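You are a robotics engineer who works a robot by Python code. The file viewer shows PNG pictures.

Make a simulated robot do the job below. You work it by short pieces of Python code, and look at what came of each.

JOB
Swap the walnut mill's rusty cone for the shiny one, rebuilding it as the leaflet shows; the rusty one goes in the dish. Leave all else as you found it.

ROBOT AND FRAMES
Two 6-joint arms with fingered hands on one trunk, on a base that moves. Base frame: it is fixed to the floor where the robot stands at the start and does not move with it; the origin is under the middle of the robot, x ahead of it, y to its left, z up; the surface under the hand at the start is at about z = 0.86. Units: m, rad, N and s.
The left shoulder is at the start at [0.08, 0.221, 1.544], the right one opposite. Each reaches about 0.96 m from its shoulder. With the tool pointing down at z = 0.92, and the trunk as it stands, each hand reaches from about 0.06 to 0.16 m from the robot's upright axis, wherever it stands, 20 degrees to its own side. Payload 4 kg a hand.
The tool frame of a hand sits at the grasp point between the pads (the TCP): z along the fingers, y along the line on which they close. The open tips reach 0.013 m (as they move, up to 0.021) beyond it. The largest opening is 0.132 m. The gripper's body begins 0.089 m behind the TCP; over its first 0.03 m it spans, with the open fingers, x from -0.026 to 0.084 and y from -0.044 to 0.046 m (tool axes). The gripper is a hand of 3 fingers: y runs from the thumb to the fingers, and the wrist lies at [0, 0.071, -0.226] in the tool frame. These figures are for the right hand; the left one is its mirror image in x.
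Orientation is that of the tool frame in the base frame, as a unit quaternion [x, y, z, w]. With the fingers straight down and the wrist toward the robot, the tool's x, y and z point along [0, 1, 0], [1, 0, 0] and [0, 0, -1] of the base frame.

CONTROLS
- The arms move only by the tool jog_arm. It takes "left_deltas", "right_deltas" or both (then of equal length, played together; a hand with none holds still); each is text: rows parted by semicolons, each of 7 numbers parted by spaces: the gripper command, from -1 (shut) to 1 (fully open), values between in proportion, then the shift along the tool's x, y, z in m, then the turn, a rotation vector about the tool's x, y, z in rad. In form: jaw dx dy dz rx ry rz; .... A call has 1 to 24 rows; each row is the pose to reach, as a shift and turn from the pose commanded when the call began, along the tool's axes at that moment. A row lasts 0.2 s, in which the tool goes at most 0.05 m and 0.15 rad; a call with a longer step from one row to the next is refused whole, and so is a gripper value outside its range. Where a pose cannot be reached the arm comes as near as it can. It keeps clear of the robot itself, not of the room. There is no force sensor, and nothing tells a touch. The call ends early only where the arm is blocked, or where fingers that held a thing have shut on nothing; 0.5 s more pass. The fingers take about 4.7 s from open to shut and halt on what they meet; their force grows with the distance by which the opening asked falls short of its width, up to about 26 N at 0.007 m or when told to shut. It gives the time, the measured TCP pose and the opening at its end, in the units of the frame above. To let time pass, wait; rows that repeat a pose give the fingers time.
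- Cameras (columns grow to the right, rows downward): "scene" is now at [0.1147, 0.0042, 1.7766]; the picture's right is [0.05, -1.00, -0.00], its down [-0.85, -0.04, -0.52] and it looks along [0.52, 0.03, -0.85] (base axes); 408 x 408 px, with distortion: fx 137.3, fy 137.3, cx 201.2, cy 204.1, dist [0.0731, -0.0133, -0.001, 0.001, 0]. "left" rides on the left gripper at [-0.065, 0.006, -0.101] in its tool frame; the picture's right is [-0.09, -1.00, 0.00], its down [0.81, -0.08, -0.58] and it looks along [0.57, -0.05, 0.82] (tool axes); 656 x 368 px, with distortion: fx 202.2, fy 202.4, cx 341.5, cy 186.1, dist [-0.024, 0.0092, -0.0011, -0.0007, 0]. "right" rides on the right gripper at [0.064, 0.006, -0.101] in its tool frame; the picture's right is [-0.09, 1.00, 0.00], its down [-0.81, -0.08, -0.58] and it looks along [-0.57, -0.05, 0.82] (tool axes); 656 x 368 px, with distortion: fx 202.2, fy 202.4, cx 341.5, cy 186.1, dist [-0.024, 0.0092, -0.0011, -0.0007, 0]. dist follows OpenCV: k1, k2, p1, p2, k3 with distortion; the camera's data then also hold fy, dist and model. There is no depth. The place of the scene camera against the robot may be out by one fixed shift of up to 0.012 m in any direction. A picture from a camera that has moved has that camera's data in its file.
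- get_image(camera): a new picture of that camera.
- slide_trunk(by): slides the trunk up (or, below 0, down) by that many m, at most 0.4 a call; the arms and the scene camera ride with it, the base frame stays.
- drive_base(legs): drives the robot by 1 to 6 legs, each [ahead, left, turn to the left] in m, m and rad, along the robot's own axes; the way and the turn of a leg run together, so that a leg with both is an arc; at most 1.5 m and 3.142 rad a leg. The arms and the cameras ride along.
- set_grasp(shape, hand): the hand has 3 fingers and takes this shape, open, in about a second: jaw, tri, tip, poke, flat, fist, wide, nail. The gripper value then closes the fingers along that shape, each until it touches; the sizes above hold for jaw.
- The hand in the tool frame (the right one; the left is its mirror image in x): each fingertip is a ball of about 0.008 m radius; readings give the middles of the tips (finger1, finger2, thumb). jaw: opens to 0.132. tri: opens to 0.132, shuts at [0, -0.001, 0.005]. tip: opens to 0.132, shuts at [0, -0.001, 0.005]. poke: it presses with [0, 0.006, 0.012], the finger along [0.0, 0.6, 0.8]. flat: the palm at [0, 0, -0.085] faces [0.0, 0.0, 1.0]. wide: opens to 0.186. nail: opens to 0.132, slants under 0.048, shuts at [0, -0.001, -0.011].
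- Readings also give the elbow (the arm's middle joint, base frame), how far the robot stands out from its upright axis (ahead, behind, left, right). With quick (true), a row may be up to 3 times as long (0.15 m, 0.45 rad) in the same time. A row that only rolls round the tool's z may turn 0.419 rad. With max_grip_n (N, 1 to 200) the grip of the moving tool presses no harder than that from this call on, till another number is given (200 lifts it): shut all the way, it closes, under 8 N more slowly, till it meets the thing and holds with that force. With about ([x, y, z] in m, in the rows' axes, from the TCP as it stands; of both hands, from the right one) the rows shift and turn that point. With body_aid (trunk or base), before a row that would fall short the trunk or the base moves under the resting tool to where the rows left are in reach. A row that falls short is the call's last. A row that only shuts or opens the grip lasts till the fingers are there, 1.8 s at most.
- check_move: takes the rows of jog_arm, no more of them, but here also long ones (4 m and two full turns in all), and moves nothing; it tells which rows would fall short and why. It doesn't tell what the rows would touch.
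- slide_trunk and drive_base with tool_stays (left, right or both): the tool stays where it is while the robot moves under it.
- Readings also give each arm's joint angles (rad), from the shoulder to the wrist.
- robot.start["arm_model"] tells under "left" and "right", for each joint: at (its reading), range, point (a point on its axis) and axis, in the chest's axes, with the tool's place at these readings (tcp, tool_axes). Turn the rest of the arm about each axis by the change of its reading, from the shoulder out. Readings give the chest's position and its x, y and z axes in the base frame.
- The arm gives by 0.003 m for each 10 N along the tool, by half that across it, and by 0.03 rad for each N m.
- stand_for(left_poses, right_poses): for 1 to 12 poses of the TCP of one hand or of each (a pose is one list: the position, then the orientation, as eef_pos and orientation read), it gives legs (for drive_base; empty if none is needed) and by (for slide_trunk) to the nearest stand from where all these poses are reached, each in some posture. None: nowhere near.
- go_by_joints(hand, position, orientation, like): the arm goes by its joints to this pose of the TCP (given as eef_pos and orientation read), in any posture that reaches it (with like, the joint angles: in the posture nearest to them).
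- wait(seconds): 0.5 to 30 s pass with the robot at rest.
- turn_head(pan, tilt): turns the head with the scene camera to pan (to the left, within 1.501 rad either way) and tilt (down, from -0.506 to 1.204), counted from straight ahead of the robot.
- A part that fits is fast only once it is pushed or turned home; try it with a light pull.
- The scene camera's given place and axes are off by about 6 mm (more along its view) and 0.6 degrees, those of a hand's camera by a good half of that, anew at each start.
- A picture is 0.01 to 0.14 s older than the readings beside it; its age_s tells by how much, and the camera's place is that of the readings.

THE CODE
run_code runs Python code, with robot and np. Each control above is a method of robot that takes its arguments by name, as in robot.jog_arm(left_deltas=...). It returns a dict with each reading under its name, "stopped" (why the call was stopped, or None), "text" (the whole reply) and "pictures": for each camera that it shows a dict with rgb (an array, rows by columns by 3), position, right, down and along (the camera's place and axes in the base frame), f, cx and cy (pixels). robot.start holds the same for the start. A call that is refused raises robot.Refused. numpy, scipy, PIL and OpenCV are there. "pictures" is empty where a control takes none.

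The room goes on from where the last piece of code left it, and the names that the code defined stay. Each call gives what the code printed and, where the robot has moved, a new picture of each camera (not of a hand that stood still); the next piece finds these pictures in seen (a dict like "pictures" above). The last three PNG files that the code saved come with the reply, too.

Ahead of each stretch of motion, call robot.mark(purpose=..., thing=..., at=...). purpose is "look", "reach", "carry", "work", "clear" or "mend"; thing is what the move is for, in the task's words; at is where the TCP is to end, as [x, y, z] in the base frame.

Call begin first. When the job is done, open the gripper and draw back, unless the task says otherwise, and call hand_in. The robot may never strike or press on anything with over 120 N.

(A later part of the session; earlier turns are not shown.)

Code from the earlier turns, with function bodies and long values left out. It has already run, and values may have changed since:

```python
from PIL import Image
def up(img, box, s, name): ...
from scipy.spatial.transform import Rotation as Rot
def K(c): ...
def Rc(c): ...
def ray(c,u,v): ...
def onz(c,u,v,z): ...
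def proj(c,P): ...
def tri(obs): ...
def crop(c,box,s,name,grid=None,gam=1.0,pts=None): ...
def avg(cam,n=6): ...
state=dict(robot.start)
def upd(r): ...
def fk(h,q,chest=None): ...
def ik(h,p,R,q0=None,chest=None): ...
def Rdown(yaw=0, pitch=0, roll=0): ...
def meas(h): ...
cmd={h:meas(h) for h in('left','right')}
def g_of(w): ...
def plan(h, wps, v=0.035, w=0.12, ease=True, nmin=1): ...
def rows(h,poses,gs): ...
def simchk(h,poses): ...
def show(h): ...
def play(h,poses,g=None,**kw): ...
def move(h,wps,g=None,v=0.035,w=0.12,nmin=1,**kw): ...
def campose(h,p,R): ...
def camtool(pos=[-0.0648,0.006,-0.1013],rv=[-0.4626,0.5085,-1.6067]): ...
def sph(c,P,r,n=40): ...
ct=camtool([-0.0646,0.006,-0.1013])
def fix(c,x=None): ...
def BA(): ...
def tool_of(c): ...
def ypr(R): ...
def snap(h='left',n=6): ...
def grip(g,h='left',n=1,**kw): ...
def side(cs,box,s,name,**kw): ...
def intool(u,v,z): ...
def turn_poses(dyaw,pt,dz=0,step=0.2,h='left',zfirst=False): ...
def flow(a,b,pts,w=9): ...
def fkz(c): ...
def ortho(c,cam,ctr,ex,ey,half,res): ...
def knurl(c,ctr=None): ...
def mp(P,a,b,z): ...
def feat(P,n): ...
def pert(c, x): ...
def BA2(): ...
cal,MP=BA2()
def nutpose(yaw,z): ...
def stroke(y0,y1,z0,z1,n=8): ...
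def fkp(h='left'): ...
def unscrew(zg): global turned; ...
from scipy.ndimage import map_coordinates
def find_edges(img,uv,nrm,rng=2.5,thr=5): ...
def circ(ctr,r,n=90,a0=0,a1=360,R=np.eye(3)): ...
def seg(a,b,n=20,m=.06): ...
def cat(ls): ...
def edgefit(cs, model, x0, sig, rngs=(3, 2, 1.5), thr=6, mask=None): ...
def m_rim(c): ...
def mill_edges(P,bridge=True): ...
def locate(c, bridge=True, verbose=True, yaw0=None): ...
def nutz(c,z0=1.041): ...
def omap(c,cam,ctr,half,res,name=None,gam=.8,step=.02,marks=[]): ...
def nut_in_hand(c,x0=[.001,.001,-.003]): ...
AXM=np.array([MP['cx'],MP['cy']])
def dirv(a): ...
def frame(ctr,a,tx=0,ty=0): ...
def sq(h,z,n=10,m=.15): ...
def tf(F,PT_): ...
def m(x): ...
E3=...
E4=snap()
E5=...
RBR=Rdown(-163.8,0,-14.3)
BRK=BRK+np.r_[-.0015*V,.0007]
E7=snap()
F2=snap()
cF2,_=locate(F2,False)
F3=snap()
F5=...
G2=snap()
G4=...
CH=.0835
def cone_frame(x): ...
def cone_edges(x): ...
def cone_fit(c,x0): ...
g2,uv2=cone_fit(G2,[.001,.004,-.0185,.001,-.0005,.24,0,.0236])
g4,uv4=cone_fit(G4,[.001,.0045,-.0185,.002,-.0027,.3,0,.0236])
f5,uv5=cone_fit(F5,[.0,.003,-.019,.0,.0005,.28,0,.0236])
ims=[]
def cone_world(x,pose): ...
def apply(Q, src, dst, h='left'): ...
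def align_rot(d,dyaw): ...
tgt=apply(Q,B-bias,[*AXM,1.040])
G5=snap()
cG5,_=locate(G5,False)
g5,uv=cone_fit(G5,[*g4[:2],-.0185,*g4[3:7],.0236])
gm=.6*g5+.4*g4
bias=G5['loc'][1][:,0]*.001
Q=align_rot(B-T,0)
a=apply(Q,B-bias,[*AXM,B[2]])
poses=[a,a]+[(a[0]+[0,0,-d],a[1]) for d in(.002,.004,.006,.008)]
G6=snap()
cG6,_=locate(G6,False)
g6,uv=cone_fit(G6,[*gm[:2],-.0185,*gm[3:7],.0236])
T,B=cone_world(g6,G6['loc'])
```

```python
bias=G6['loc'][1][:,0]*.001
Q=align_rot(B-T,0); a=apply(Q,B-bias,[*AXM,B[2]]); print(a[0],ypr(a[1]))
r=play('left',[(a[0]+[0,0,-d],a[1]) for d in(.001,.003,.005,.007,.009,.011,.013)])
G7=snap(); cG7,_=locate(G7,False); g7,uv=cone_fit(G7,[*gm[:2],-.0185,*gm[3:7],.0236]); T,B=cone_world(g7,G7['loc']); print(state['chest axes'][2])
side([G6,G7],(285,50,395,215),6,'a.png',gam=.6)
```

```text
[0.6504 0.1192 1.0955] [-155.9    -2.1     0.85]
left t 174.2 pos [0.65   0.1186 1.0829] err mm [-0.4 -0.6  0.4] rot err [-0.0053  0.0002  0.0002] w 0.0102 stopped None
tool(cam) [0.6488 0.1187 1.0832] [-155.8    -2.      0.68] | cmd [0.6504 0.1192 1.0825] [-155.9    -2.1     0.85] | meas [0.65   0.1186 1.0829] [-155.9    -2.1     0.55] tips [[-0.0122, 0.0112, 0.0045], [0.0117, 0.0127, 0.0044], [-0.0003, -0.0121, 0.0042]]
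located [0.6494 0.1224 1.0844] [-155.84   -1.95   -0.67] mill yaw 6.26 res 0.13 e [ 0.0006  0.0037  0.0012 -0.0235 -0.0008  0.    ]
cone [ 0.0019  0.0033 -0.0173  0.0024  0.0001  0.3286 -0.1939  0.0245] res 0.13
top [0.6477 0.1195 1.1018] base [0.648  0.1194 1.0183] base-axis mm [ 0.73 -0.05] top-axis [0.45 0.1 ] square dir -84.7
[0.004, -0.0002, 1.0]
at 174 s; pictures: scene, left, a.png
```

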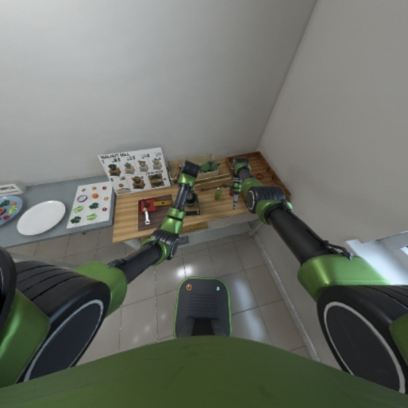

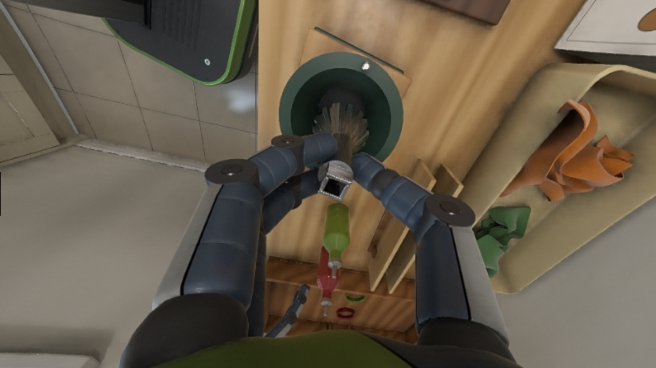

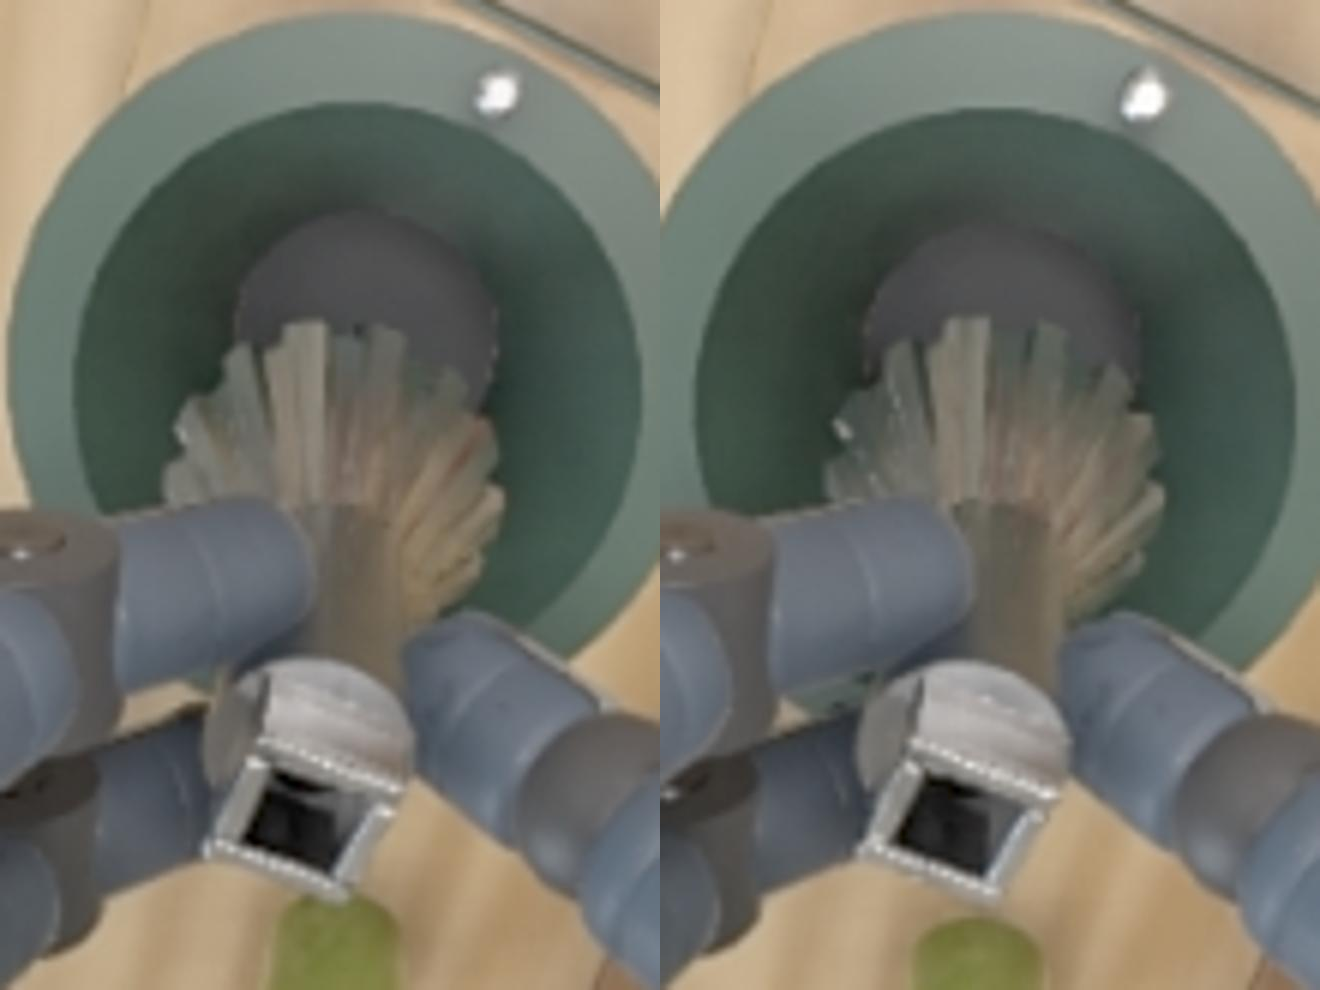

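```python
p,R=cmd['left']
r=move('left',[([p[0],p[1],1.055],R)],v=.005)
G8=snap(); locate(G8,False); print(state['chest axes'][2],fkp())
if fkp()[2]<1.059 and state['chest axes'][2][0]>.003:
    r=move('left',[([p[0],p[1],1.0055],R)],v=.006)
    G9=snap(); cG9,_=locate(G9,False); g9,uv=cone_fit(G9,[*gm[:2],-.0185,*gm[3:7],.0236]); cone_world(g9,G9['loc']); print(state['chest axes'][2])
    side([G8,G9,F3],(285,50,395,215),4.9,'a.png',gam=.6)
```

```text
n 7 maxerr 0.0000 qmin [-0.25  0.43  0.    1.43 -0.43 -1.4  -2.52] qmax [-0.25  0.45  0.    1.48 -0.42 -1.34 -2.49]
left t 176.2 pos [0.6487 0.1187 1.0569] err mm [-1.7 -0.5  1.9] rot err [-0.003  -0.0037  0.0018] w 0.0102 stopped None
tool(cam) [0.6478 0.1197 1.0574] [-155.86   -2.06    0.67] | cmd [0.6504 0.1192 1.055 ] [-155.9    -2.1     0.85] | meas [0.6487 0.1187 1.0569] [-155.8    -1.89    0.67] tips [[-0.0122, 0.0112, 0.0045], [0.0117, 0.0127, 0.0044], [-0.0003, -0.0121, 0.0042]]
located [0.6483 0.1212 1.0568] [-155.88   -2.07    0.14] mill yaw 6.91 res 0.13 e [ 0.0006  0.0015 -0.0005 -0.0094  0.0001 -0.    ]
[0.004, -0.0002, 1.0] [0.6483 0.1192 1.0568]
n 10 maxerr 0.0000 qmin [-0.25  0.42  0.    1.31 -0.45 -1.34 -2.49] qmax [-0.25  0.43  0.    1.42 -0.43 -1.22 -2.43]
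left t 178.7 pos [0.6486 0.1184 1.0079] err mm [-1.8 -0.8  2.4] rot err [-0.0063 -0.0016  0.003 ] w 0.0101 stopped None
tool(cam) [0.6504 0.1194 1.0073] [-155.84   -2.02    0.65] | cmd [0.6504 0.1192 1.0055] [-155.9    -2.1     0.85] | meas [0.6486 0.1184 1.0079] [-155.74   -2.01    0.48] tips [[-0.0122, 0.0112, 0.0045], [0.0118, 0.0128, 0.0043], [-0.0003, -0.0121, 0.0042]]
located [0.6488 0.1206 1.0072] [-155.85   -1.71    0.41] mill yaw 6.42 res 0.11 e [-0.0015  0.0013 -0.0001 -0.0043 -0.0054  0.    ]
cone [ 0.0008  0.0032 -0.0186  0.0022 -0.0019  0.3238  0.0712  0.0238] res 0.15
top [0.6468 0.1185 1.0259] base [0.6496 0.1198 0.9424] base-axis mm [2.27 0.43] top-axis [-0.47 -0.94] square dir -84.4
[0.0038, 0.0, 1.0]
at 179 s; pictures: scene, left, a.png
```

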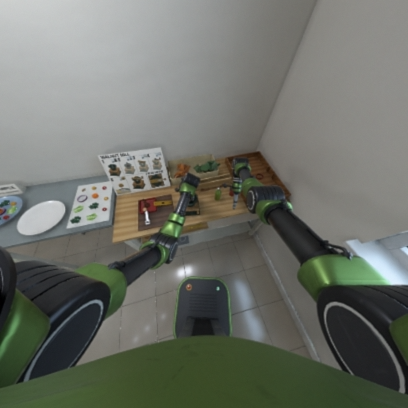

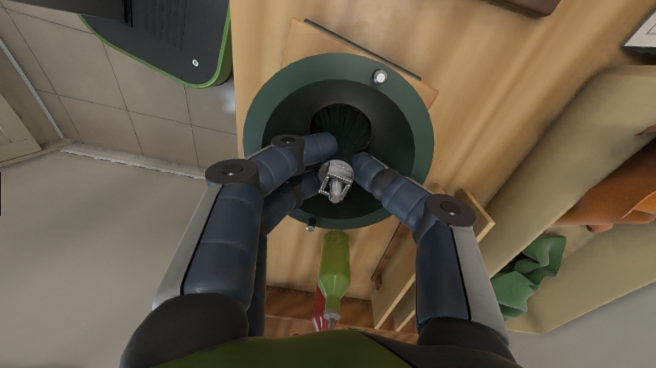

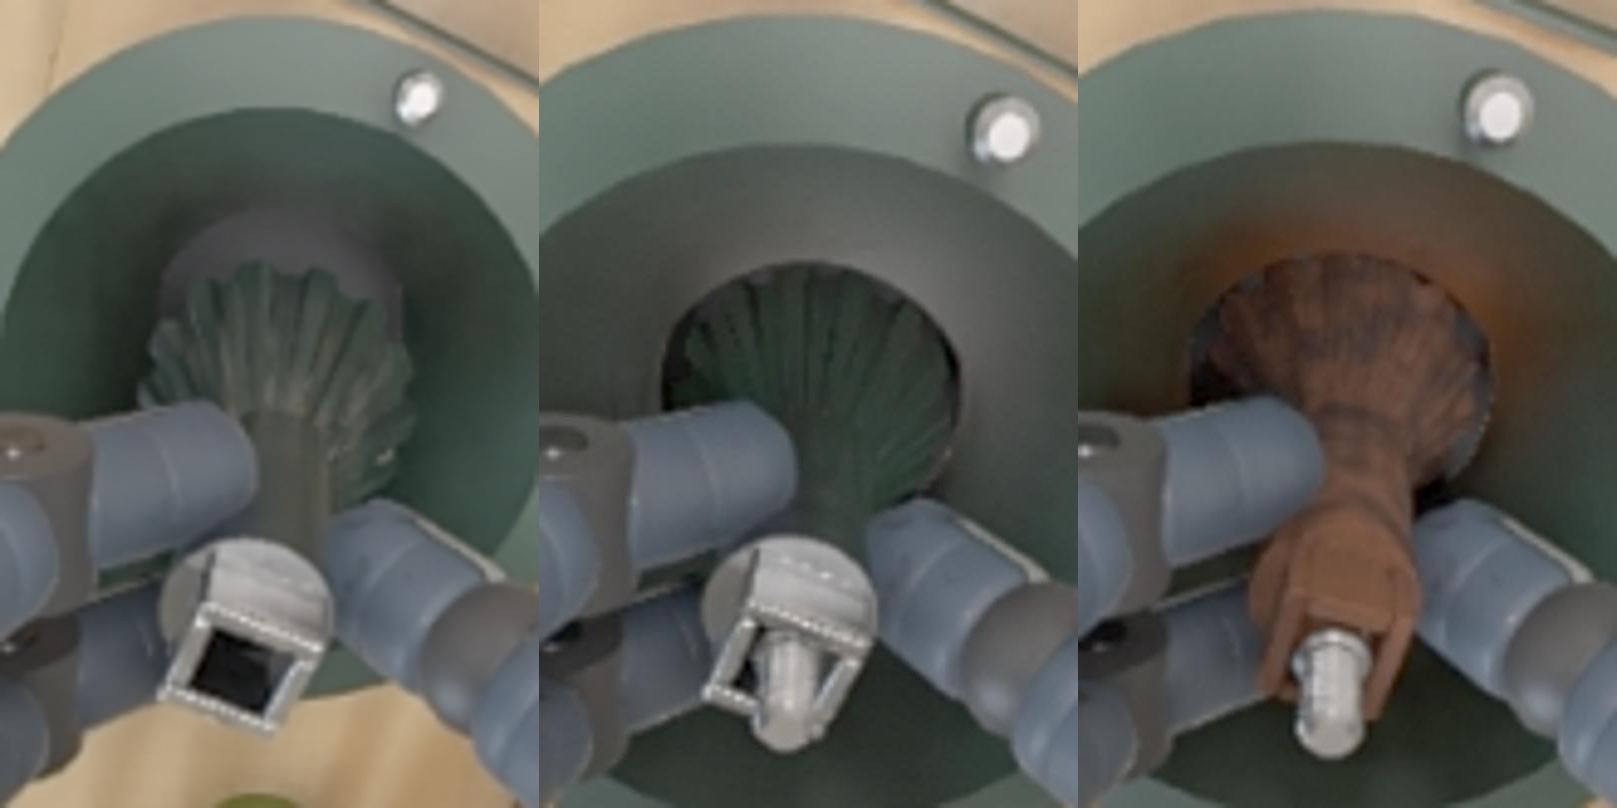

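```python
p,R=cmd['left']
r=play('left',[(p+[0,0,-.001],R),(p+[0,0,-.002],R),(p+[0,0,-.002],R)]); print(fkp(),state['chest axes'][2])
robot.mark(purpose='clear',thing='shiny cone',at=[p[0],p[1],1.06])
r=play('left',[(p,R),(p,R)],g_of(.036))
G10=snap(); cG10,_=locate(G10,False)
side([G9,G10,F2],(295,130,380,215),6.4,'a.png',gam=.6,grid=10)
```

```text
left t 179.4 pos [0.6501 0.1187 1.0055] err mm [-0.3 -0.5  2. ] rot err [-0.0063 -0.0016  0.003 ] w 0.0101 stopped None
[0.6495 0.1191 1.0048] [0.0039, 0.0, 1.0]
left t 181.1 pos [0.6489 0.1188 1.0061] err mm [-1.5 -0.4  0.6] rot err [-0.0047 -0.0026  0.003 ] w 0.0358 stopped None
tool(cam) [0.6503 0.1197 1.0074] [-155.83   -1.98    0.67] | cmd [0.6504 0.1192 1.0055] [-155.9    -2.1     0.85] | meas [0.6489 0.1188 1.0061] [-155.74   -1.95    0.58] tips [[-0.012, 0.0261, 0.0049], [0.0124, 0.0263, 0.005], [0.0001, -0.0274, 0.0041]]
located [0.6489 0.1209 1.0074] [-155.84   -1.91    0.36] mill yaw 6.68 res 0.12 e [-0.0013  0.0012 -0.     -0.0054 -0.0014 -0.    ]
at 181 s; pictures: scene, left, a.png
```

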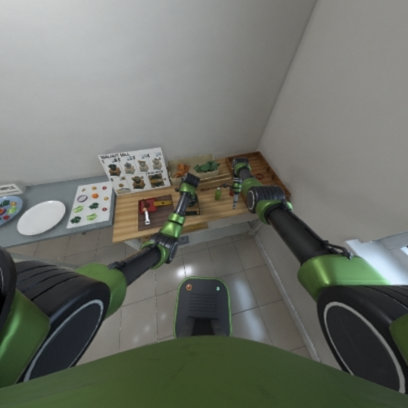

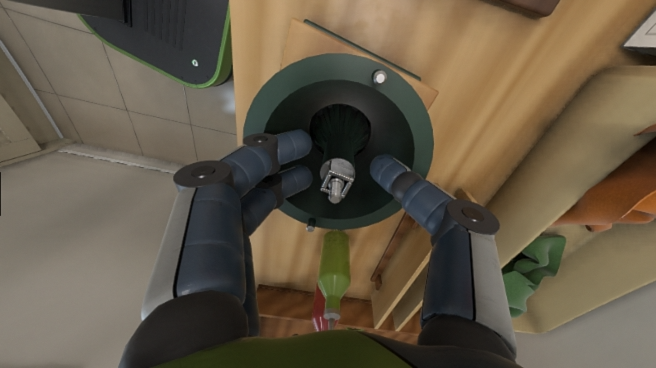

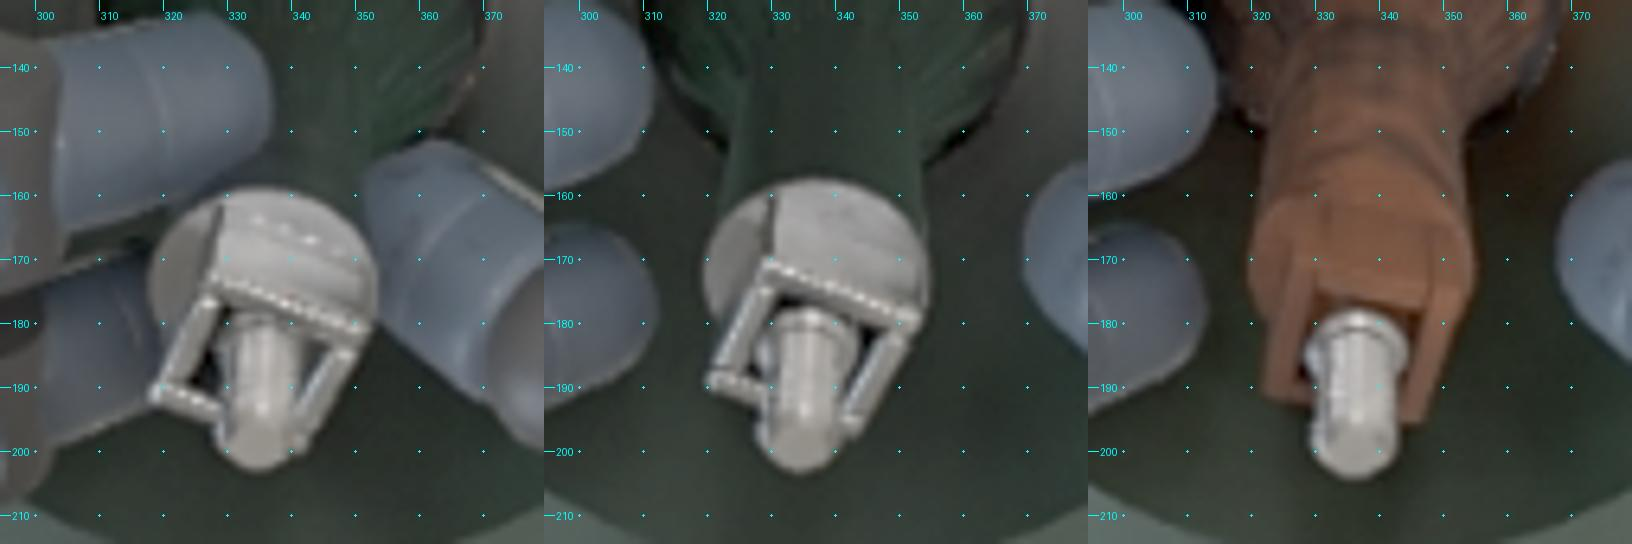

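```python
p,R=cmd['left']; BP=BRK+[0,0,-.001]
robot.mark(purpose='reach',thing='bridge of the walnut mill',at=list(BP))
poses=plan('left',[([p[0],p[1],1.055],R),([p[0]+.002,p[1]+.04,1.07],Rdown(-158,1,-2)),([.668,.29,1.03],Rdown(-163,0,-11)),(BP-RBR[:,2]*.05,RBR),(BP,RBR)],v=.03)
if simchk('left',poses):
    r=play('left',poses,[g_of(.036)]*2+[g_of(.047)]*(len(poses)-2))
    H1=snap(); side([E7,H1],(260,15,430,255),4.5,'a.png',grid=10,gam=.8)
def bridge_fit(c,x0=[.002,0,-.002,0,0,0]):
    cam=fix(ct); bw,bl,pr=MP['bw'],MP['bl'],MP['pr']
    cs=[(-bl,-bw,0),(bl,-bw,0),(bl,bw,0),(-bl,bw,0)]
    ed=cat([seg(cs[i],cs[(i+1)%4],50 if i%2==0 else 25) for i in range(4)]+[circ([0,0,0],.0106,50),circ([-pr,0,0],.0038,24),circ([pr,0,0],.0038,16)])
    m=lambda x:[(cam,*tf((x[:3],Rot.from_rotvec(x[3:]).as_matrix()),ed))]
    x,sd,res,uv=edgefit([c],m,x0,[.004]*3+[.05]*3,(5,3,2,1.5)); print('bridge in hand',(x[:3]*1e3).round(2),np.degrees(x[3:]).round(2),'sd',np.degrees(sd[3:]).round(2),'res %.2f'%res); return x
b3=bridge_fit(E3); bridge_fit(E4); bridge_fit(E5); b7=bridge_fit(E7); h1=bridge_fit(H1)
```

```text
n 14 maxerr 0.0000 qmin [-0.25  0.42  0.    0.8  -0.51 -1.35 -2.89] qmax [ 0.07  0.51  0.    1.49 -0.35 -0.71 -2.46]
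left t 184.5 pos [0.6667 0.3315 0.8943] err mm [-2.  -1.1  0.3] rot err [ 0.0014 -0.0022 -0.0013] w 0.0467 stopped None
tool(cam) [0.6655 0.3327 0.8937] [-163.97   -3.86   13.55] | cmd [0.6687 0.3326 0.894 ] [-163.8    -3.95   13.59] | meas [0.6667 0.3315 0.8943] [-163.87   -3.81   13.67] tips [[-0.0124, 0.032, 0.0052], [0.0121, 0.031, 0.0046], [0.0001, -0.0331, 0.0039]]
bridge in hand [ 1.93  0.23 -1.66] [-0.25 -0.11 -0.1 ] sd [0.41 0.13 0.05] res 0.26
bridge in hand [ 1.89  0.43 -1.73] [0.55 0.02 0.06] sd [0.44 0.12 0.05] res 0.25
bridge in hand [ 1.83  0.49 -1.88] [0.44 0.15 0.15] sd [0.42 0.1  0.06] res 0.24
bridge in hand [ 2.08  0.25 -0.86] [0.52 1.19 0.22] sd [0.5  0.11 0.05] res 0.19
bridge in hand [ 2.66 -0.   -2.2 ] [0.22 1.75 0.44] sd [0.4  0.09 0.05] res 0.18
at 184 s; pictures: scene, left, a.png
```

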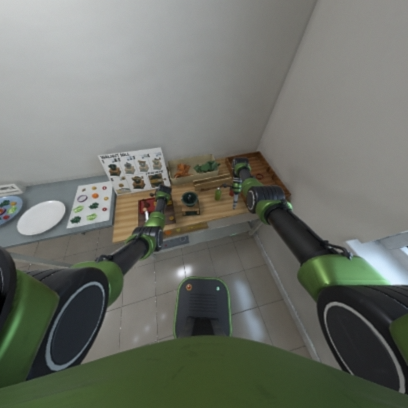

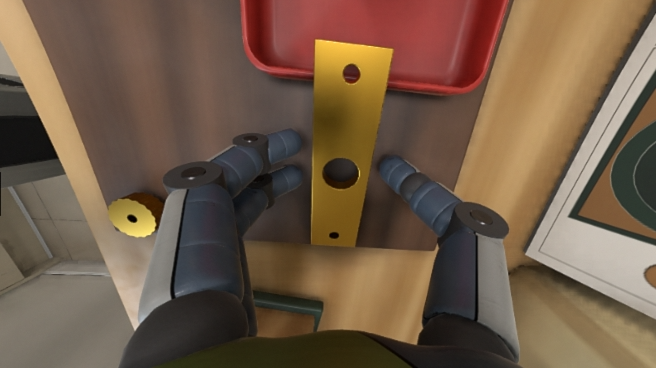

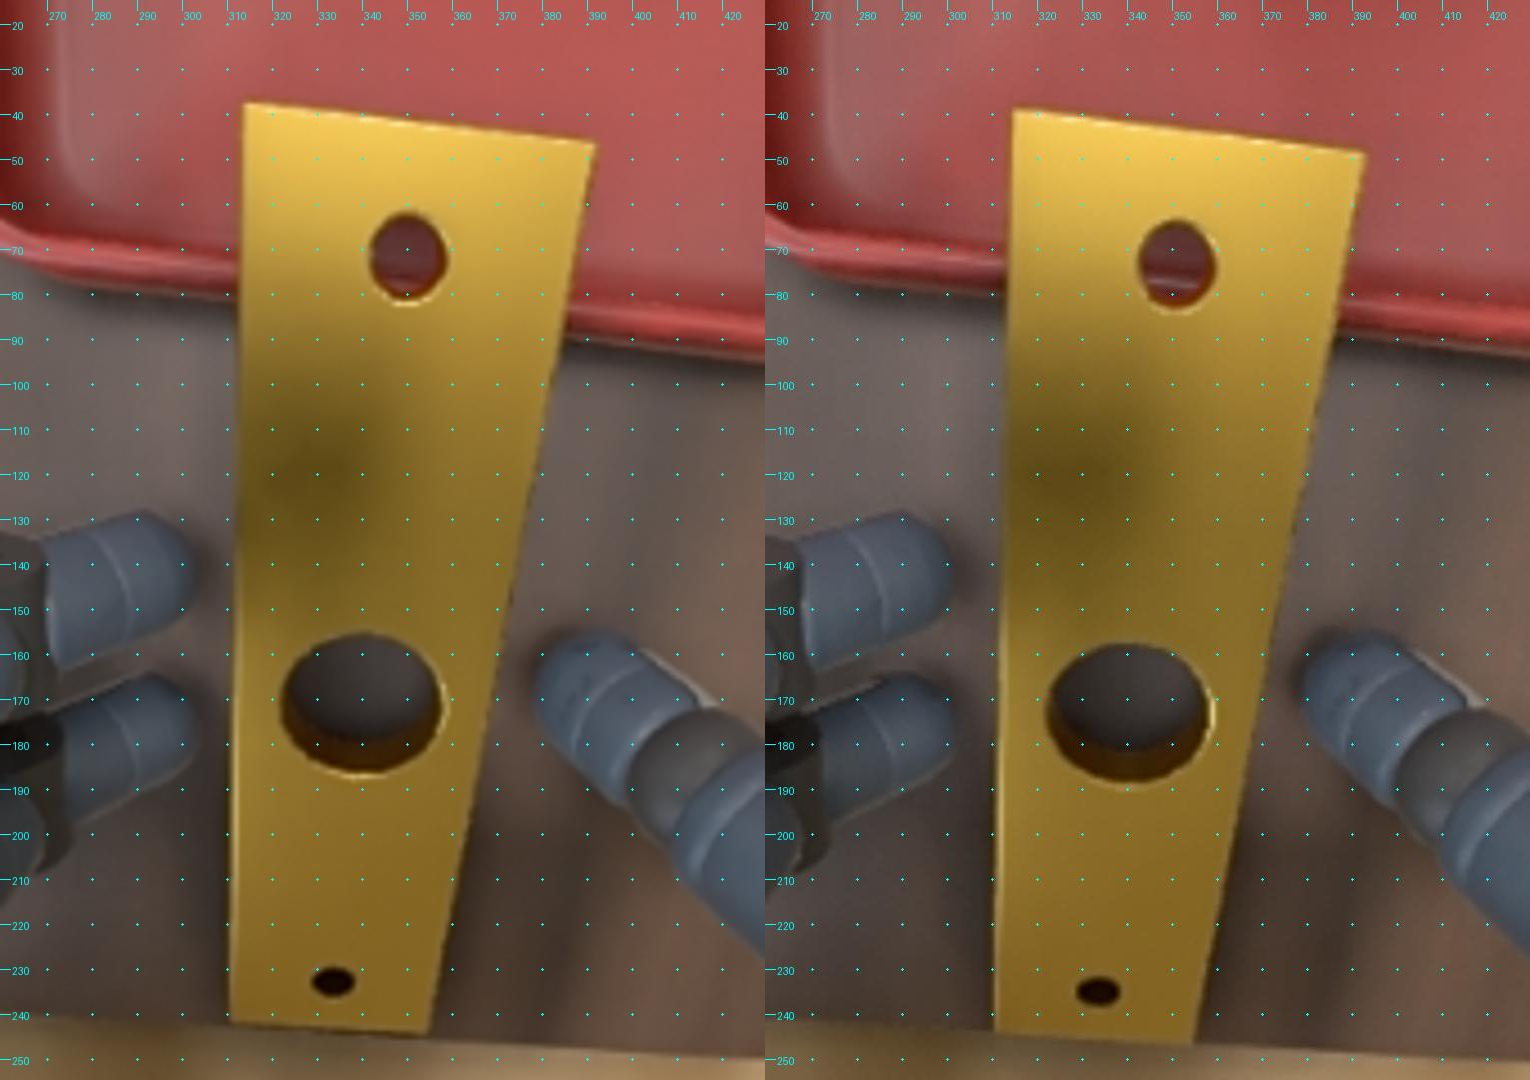

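```python
RB2=Rdown(-164.1,0,-12.6); BP=BP+RBR@[.001,0,-.0005]
r=play('left',[(BP,RB2)],g_of(.042),max_grip_n=16)
r=grip(-1)
H2=snap(); h2=bridge_fit(H2)
RB3=Rdown(np.degrees(MP['yaw'])-180+.2)@Rot.from_rotvec([0,h2[4],h2[5]]).as_matrix().T
hov=np.array([*AXM,1.0385])-RB3@h2[:3]+[.0015,-.0018,-.0013]
robot.mark(purpose='carry',thing='bridge of the walnut mill',at=[hov[0],hov[1],1.008])
if .026<state['left_grip_width']<.033:
    r=move('left',[(BP+[0,0,.03],RB2),([.667,.30,1.04],Rdown(-164,0,-11)),([.652,.16,1.068],Rdown(-171,0,-2)),([hov[0],hov[1],1.058],RB3),(hov,RB3)],v=.026)
    H3=snap(); cH3,_=locate(H3,False); h3=bridge_fit(H3)
    crop(H3,(250,15,430,255),5,'a.png',grid=10,gam=.8)
```

```text
left t 185.3 pos [0.6678 0.3306 0.8941] err mm [-1.3 -1.  -0.1] rot err [-0.0036 -0.0011 -0.0006] w 0.0416 stopped None
left t 187.2 pos [0.6677 0.3308 0.8937] err mm [-1.4 -0.8 -0.5] rot err [-0.004   0.0017 -0.0003] w 0.0311 stopped None
tool(cam) [0.6671 0.3317 0.8944] [-164.18   -3.46   11.93] | cmd [0.6691 0.3316 0.8942] [-164.1    -3.42   12.02] | meas [0.6677 0.3308 0.8937] [-164.11   -3.52   11.8 ] tips [[-0.012, 0.0234, 0.0051], [0.0126, 0.0231, 0.0052], [0.001, -0.0232, 0.0033]]
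bridge in hand [ 2.47  0.12 -1.78] [ 0.54 -0.26  0.37] sd [0.4  0.09 0.05] res 0.19
n 15 maxerr 0.0000 qmin [-0.22  0.37  0.    0.9  -0.44 -1.27 -2.94] qmax [ 0.08  0.48  0.    1.54 -0.23 -0.76 -2.78]
left t 191.4 pos [0.6463 0.119  1.0363] err mm [-2.3 -1.1  0.9] rot err [0.0016 0.0004 0.0038] w 0.031 stopped None
tool(cam) [0.6468 0.1206 1.0356] [-172.65   -0.14   -0.29] | cmd [0.6486 0.1201 1.0354] [-172.83    0.03   -0.25] | meas [0.6463 0.119  1.0363] [-172.62    0.01   -0.16] tips [[-0.012, 0.0234, 0.0051], [0.0126, 0.0231, 0.0052], [0.001, -0.0232, 0.0033]]
located [0.6461 0.1211 1.037 ] [-172.65   -0.01   -0.32] mill yaw 5.68 res 0.14 e [-0.0007  0.0005  0.0014 -0.0007 -0.0023  0.0001]
bridge in hand [ 2.54  0.01 -1.78] [ 0.45 -0.64  0.21] sd [0.42 0.1  0.06] res 0.21
at 191 s; pictures: scene, left, a.png
```

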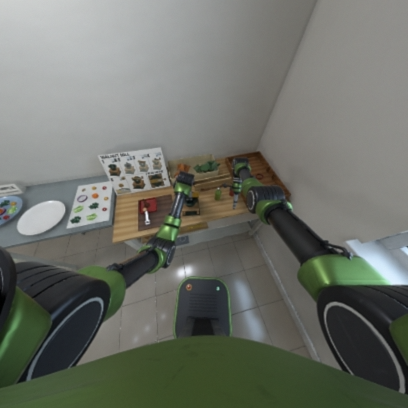

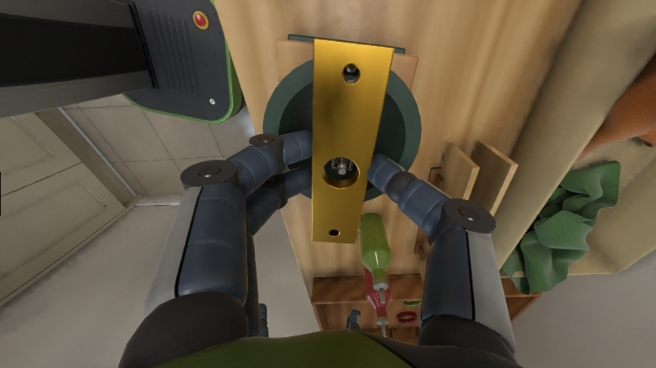

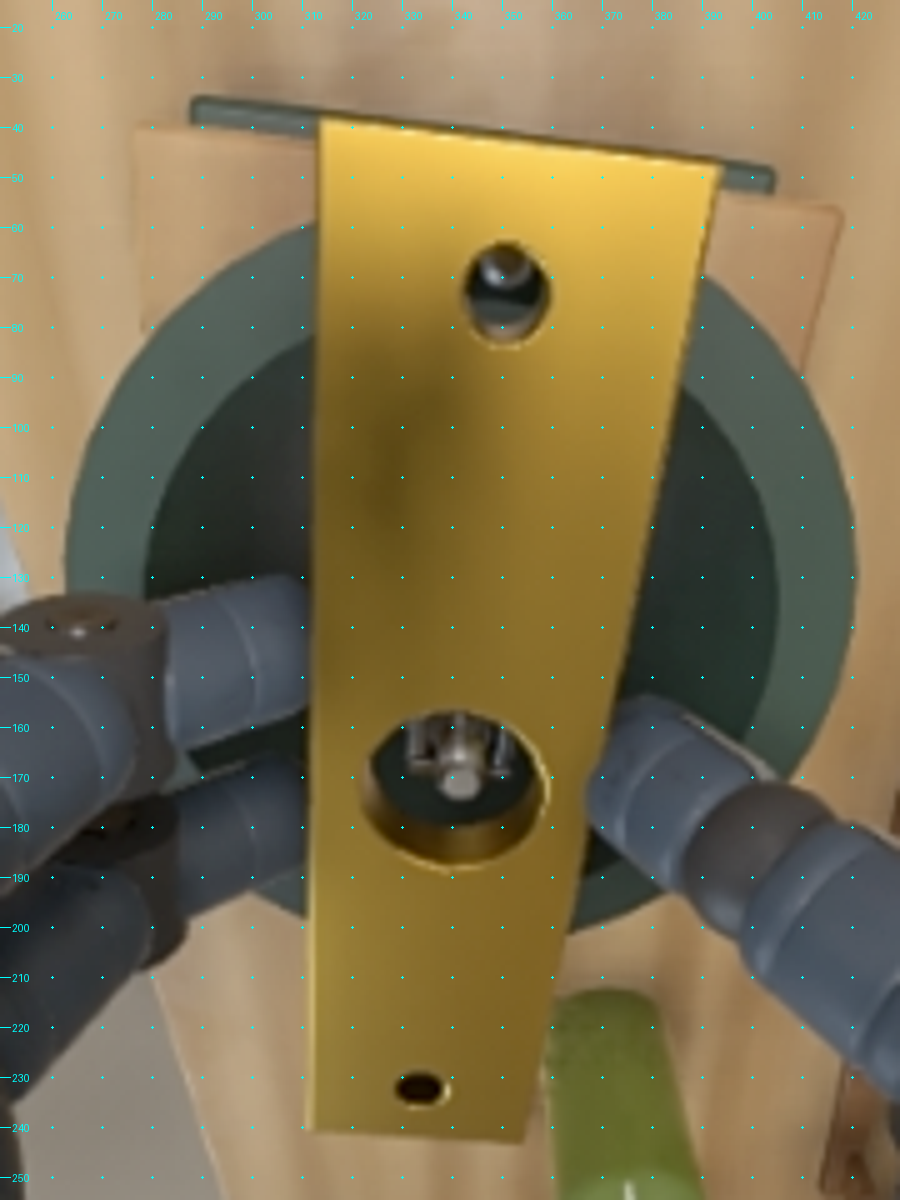

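```python
def bridge_world(c,x):
    p,R=c['loc']; Q=R@Rot.from_rotvec(x[3:]).as_matrix(); C=p+R@x[:3]
    print('centre-axis mm',((C[:2]-AXM)*1e3).round(2),'z %.4f'%C[2],'ypr',ypr(Q)); return C,Q
bridge_world(E3,b3); C,Q=bridge_world(H3,h3)
print('tip',(onz(cH3,341.5,171.6,1.037)[:2]-AXM)*1e3,'pin',onz(cH3,351,68,1.009),'hole',C-Q[:,0]*MP['pr'],feat(MP,'pinL'))
for c,cam,a,b in((F2,cF2,(370.4,73.5),(316.3,228.2)),):
    A_=onz(cam,*a,1.009);B_=onz(cam,*b,1.009);print(A_,B_,np.degrees(np.arctan2(B_[0]-A_[0],A_[1]-B_[1])))
crop(H3,(315,150,365,195),18,'a.png',grid=5,gam=.6); crop(H3,(335,55,370,90),20,'b.png',grid=5,gam=.6)
```

```text
centre-axis mm [ 0.01 -0.  ] z 1.0091 ypr [-173.19    0.03   -0.43]
centre-axis mm [-0.92 -0.8 ] z 1.0388 ypr [-172.86    0.36    0.37]
tip [-0.1217 -0.5748] pin [0.6413 0.1704 1.009 ] hole [0.6399 0.1706 1.0391] [0.6413 0.1714 1.0093]
[0.6411 0.1715 1.009 ] [0.6531 0.0675 1.009 ] 6.585537462874701
at 191 s; pictures: a.png, b.png
```

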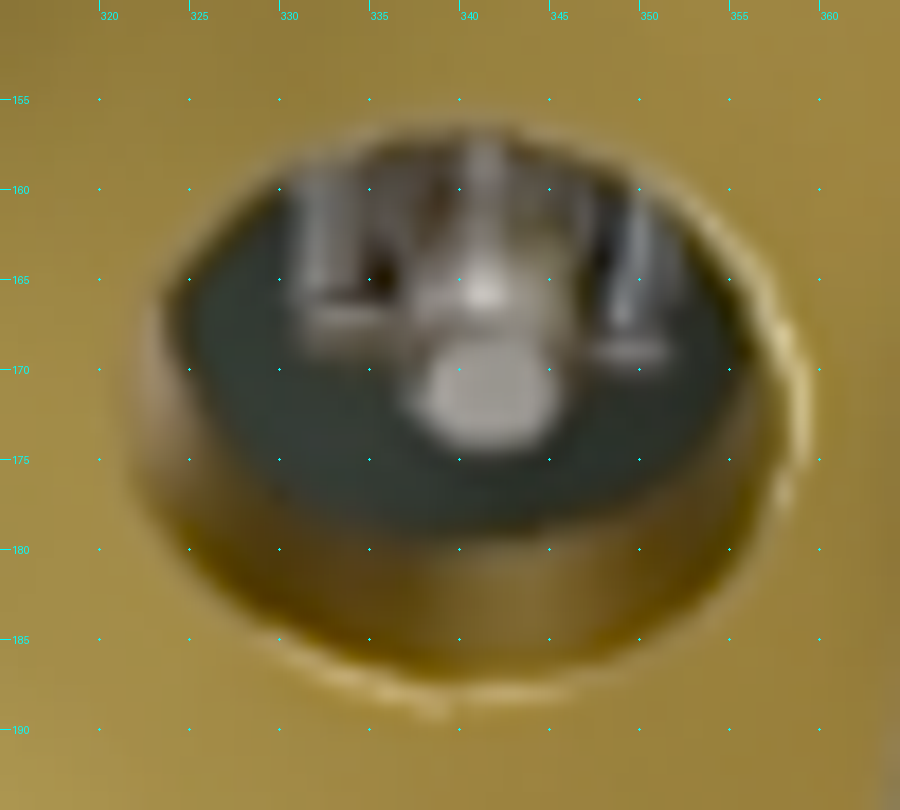

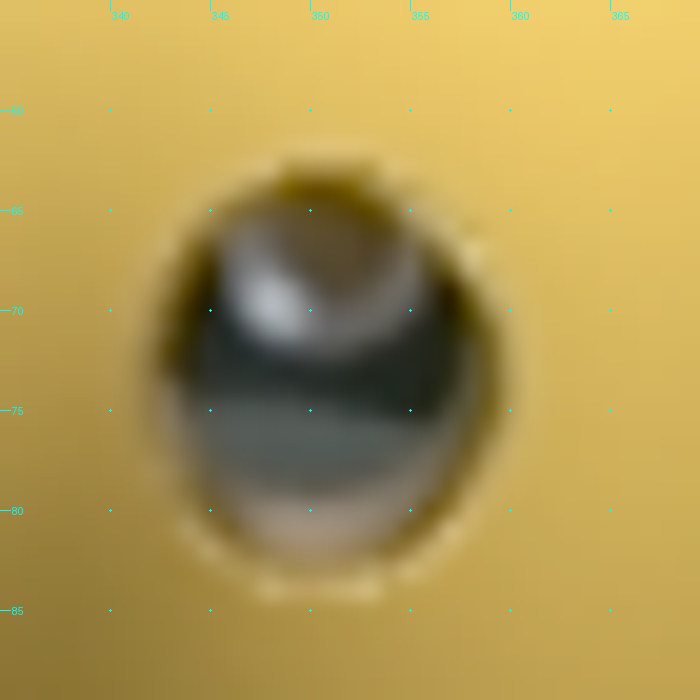

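```python
def bridge_cmd(C,Q,z,k=1):
    want=Rot.from_rotvec([np.radians(-.35),0,0]).as_matrix()@Rdown(-173.4)
    rv=Rot.from_matrix(want@Q.T).as_rotvec(); rv[1]*=.3
    return apply(Rot.from_rotvec(rv*k).as_matrix(),C,[*AXM,z])
a=bridge_cmd(C+[0,.0003,0],Q,C[2])
r=play('left',[(a[0]+[0,0,-d],a[1]) for d in(0,.001,.003,.005,.007,.009,.011,.0125)])
H4=snap(); cH4,_=locate(H4,False); h4=bridge_fit(H4); C,Q=bridge_world(H4,h4); print(state['chest axes'][2])
side([H3,H4,E4],(295,25,410,255),4.6,'a.png',grid=10,gam=.7)
```

```text
left t 193.5 pos [0.6482 0.1187 1.0255] err mm [-1.3 -1.8  2.6] rot err [ 0.0012  0.0019 -0.0024] w 0.031 stopped None
tool(cam) [0.6491 0.1199 1.0251] [-173.43   -0.11   -1.06] | cmd [0.6495 0.1205 1.0229] [-173.38   -0.08   -0.97] | meas [0.6482 0.1187 1.0255] [-173.52   -0.19   -0.9 ] tips [[-0.012, 0.0234, 0.0051], [0.0126, 0.0231, 0.0052], [0.001, -0.0232, 0.0033]]
located [0.6481 0.122  1.0249] [-173.43   -0.1    -1.35] mill yaw 7.59 res 0.11 e [-0.001   0.0021 -0.0002 -0.0051 -0.0002 -0.0001]
bridge in hand [ 2.56  0.   -1.75] [ 0.28 -0.62  0.27] sd [0.42 0.1  0.05] res 0.20
centre-axis mm [1.1  0.11] z 1.0267 ypr [-173.7     0.11   -0.71]
[0.0038, -0.0001, 1.0]
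at 193 s; pictures: scene, left, a.png
```

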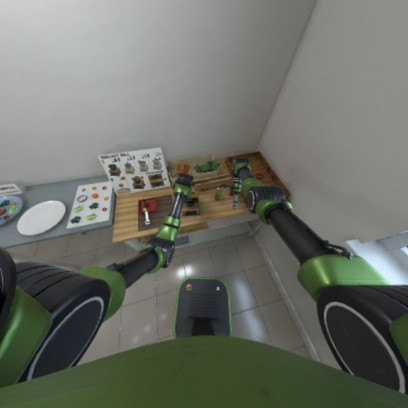

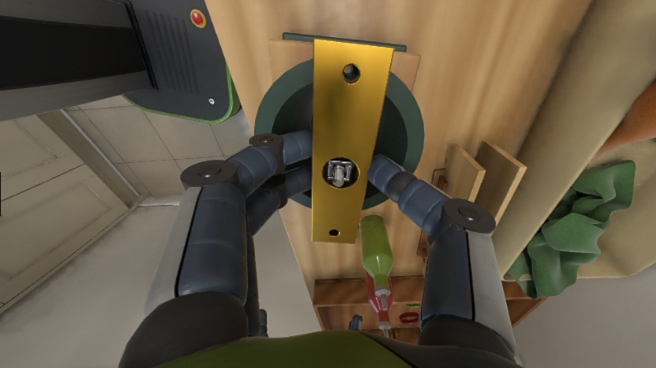

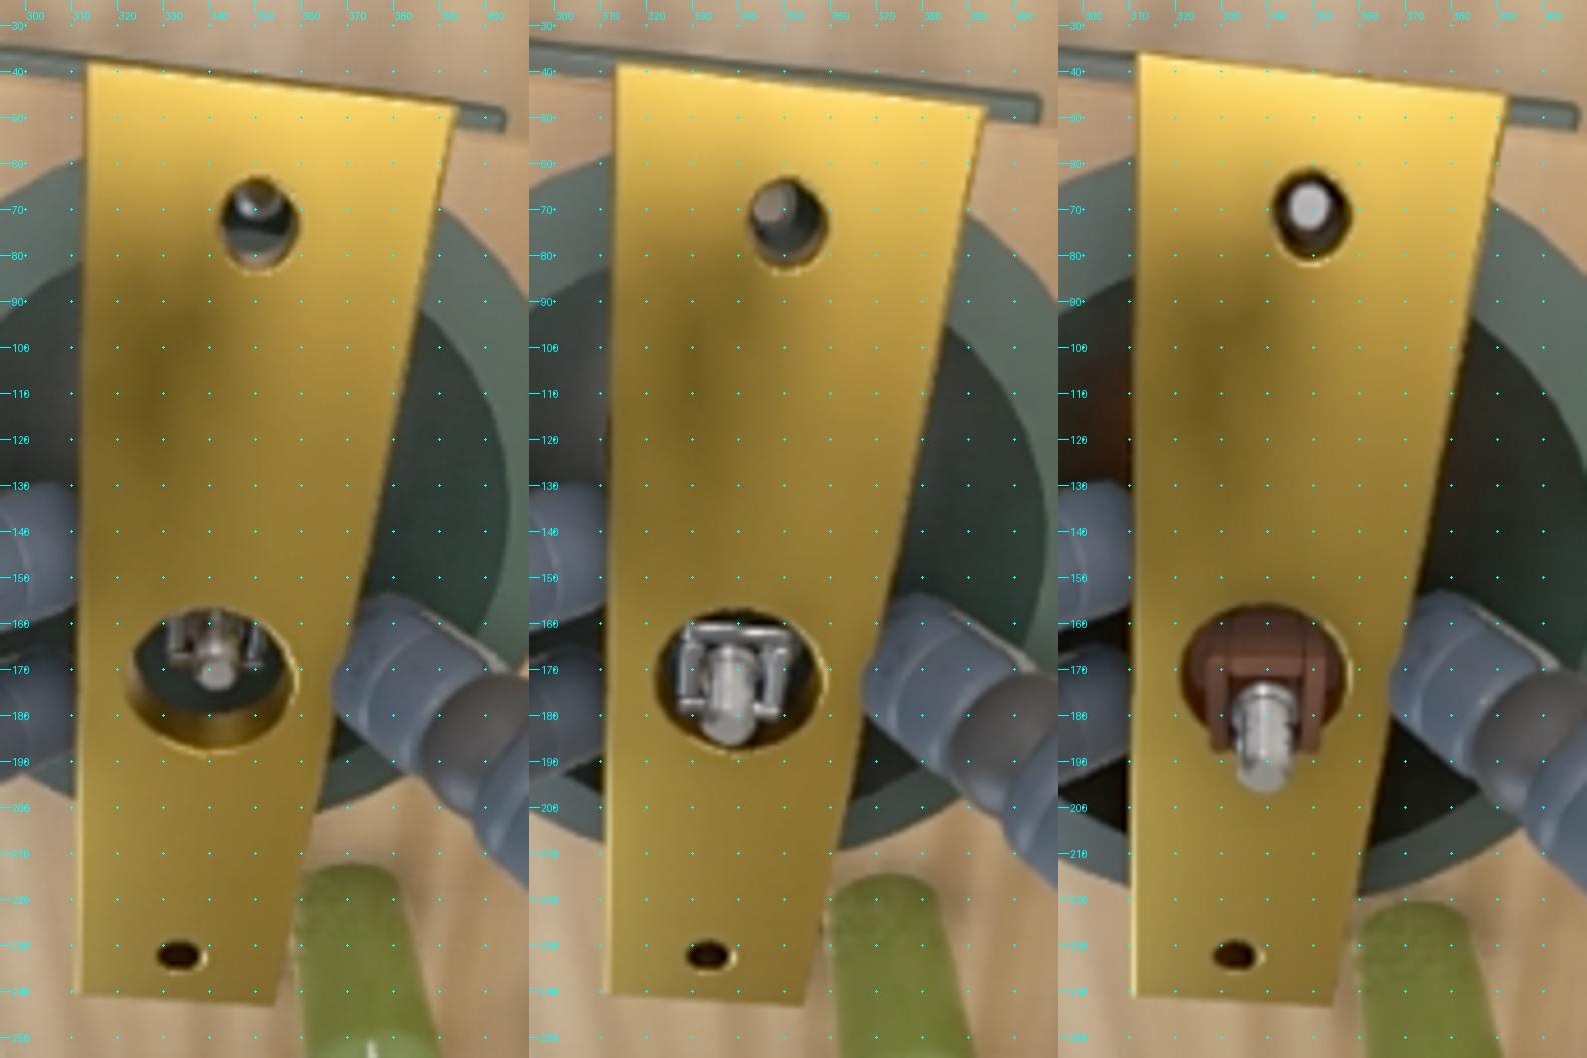

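```python
a=apply(Rot.from_euler('zx',[.22,.15],degrees=True).as_matrix(),C,C+[-.001,-.0001,0])
r=play('left',[(a[0]+[0,0,-d],a[1]) for d in(0,.001,.0025,.004,.006,.008,.010,.0115)])
H5=snap(); cH5,_=locate(H5,False); h5=bridge_fit(H5); C,Q=bridge_world(H5,h5); print(state['chest axes'][2])
side([H4,H5,E4],(295,25,410,255),4.6,'a.png',grid=10,gam=.7)
```

```text
left t 195.3 pos [0.6479 0.1207 1.0136] err mm [-0.6  0.3  2.2] rot err [-0.0014  0.0019 -0.0062] w 0.031 stopped None
tool(cam) [0.6464 0.122  1.0143] [-173.5    -0.25   -1.12] | cmd [0.6485 0.1204 1.0114] [-173.16   -0.08   -0.83] | meas [0.6479 0.1207 1.0136] [-173.52   -0.19   -0.9 ] tips [[-0.012, 0.0234, 0.0051], [0.0126, 0.0231, 0.0052], [0.001, -0.0232, 0.0033]]
located [0.6472 0.1221 1.0141] [-173.5    -0.17   -1.39] mill yaw 5.82 res 0.12 e [ 0.0008  0.0001 -0.0002 -0.0046 -0.0014  0.0001]
bridge in hand [ 2.54  0.07 -1.44] [ 0.35 -0.33  0.33] sd [0.45 0.11 0.05] res 0.23
centre-axis mm [0.12 0.17] z 1.0156 ypr [-173.82    0.14   -1.02]
[0.0038, -0.0001, 1.0]
at 195 s; pictures: scene, left, a.png
```

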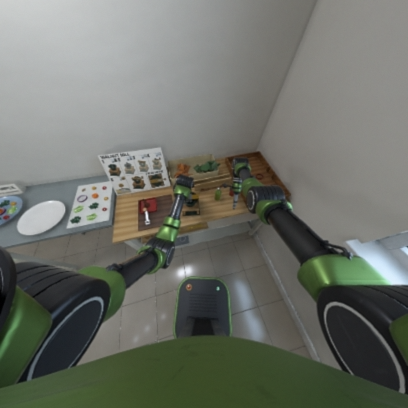

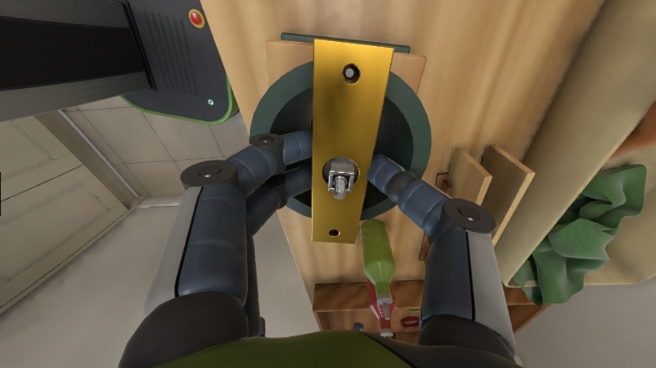

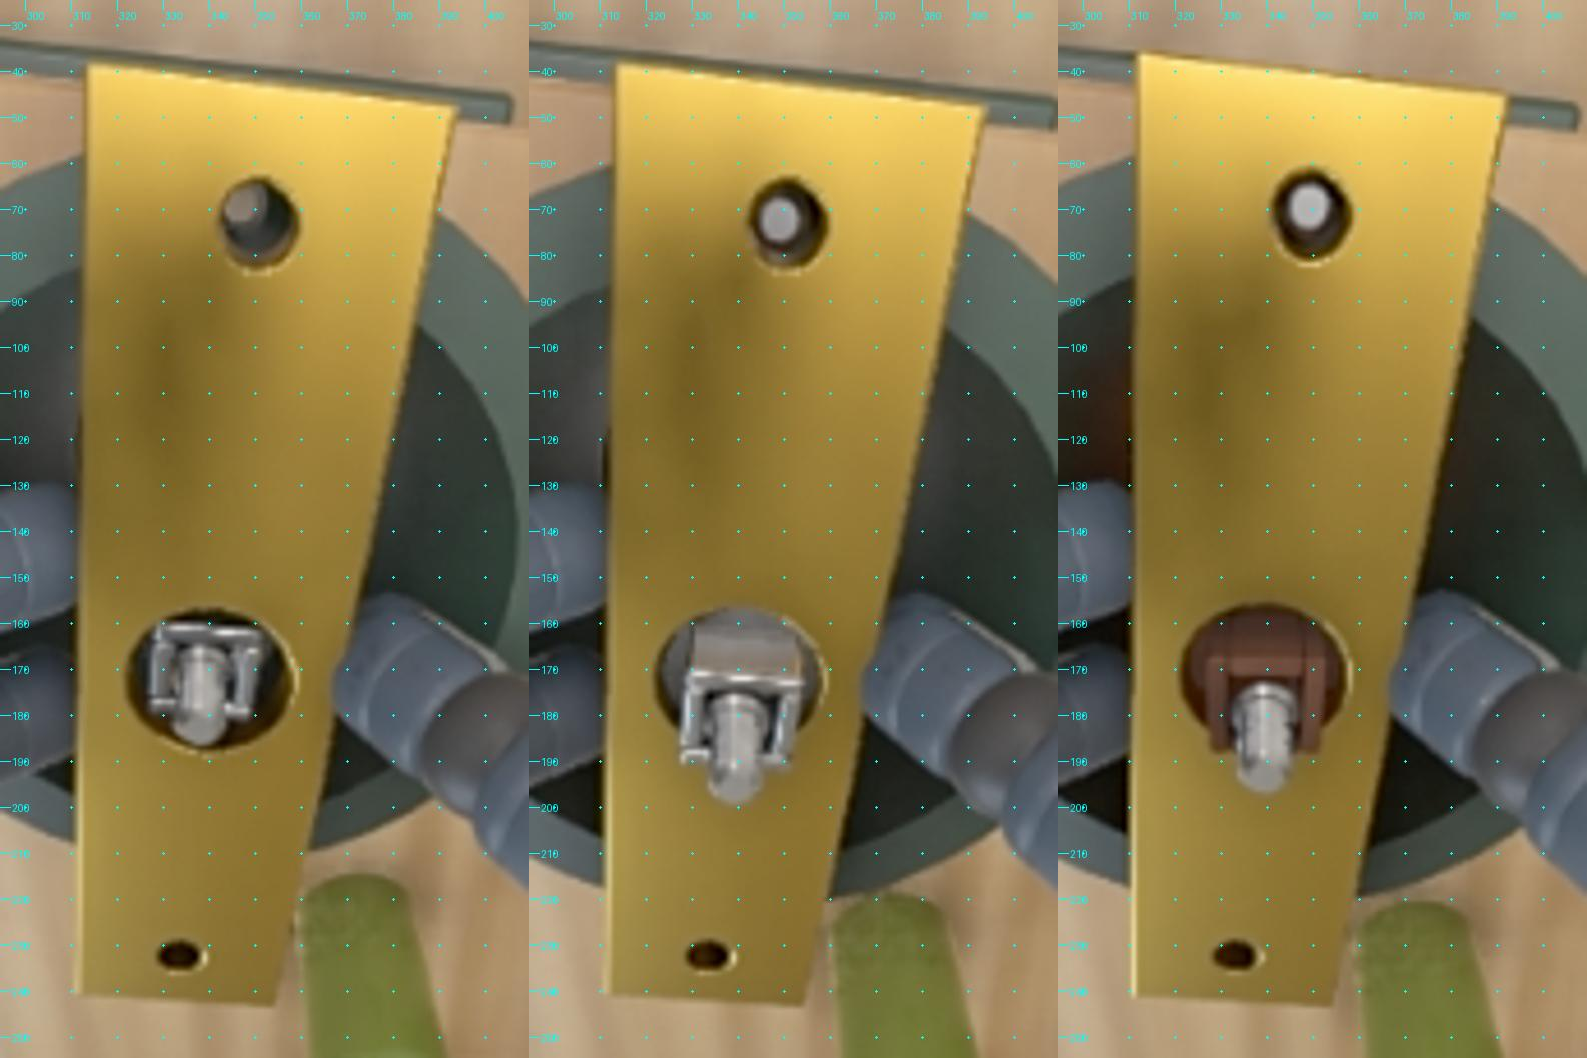

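```python
a=apply(Rot.from_euler('zx',[.25,.4],degrees=True).as_matrix(),C,C+[-.0001,-.0001,0])
r=play('left',[(a[0]+[0,0,-d],a[1]) for d in(.001,.003,.005,.007,.0085,.0085)])
H6=snap(); cH6,_=locate(H6,False); h6=bridge_fit(H6); C,Q=bridge_world(H6,h6); print(state['chest axes'][2])
side([H6,E3],(295,25,410,255),5.5,'a.png',grid=10,gam=.7)
```

```text
left t 196.6 pos [0.6465 0.1208 1.008 ] err mm [-1.9  0.5  5.1] rot err [-0.0012  0.001  -0.0006] w 0.0311 stopped None
tool(cam) [0.647  0.1206 1.0069] [-172.99   -0.18   -0.49] | cmd [0.6484 0.1203 1.0029] [-172.91   -0.08   -0.43] | meas [0.6465 0.1208 1.008 ] [-172.94   -0.13   -0.5 ] tips [[-0.012, 0.0234, 0.0051], [0.0126, 0.0231, 0.0052], [0.001, -0.0232, 0.0033]]
located [0.6466 0.1223 1.0072] [-172.99   -0.1    -0.73] mill yaw 5.87 res 0.12 e [-0.0004  0.0017  0.0003 -0.0042 -0.0013  0.    ]
bridge in hand [ 2.53 -0.11 -2.01] [ 0.14 -0.52  0.36] sd [0.39 0.09 0.05] res 0.19
centre-axis mm [-0.28  0.43] z 1.0092 ypr [-173.35   -0.03   -0.2 ]
[0.0034, -0.0001, 1.0]
at 197 s; pictures: scene, left, a.png
```

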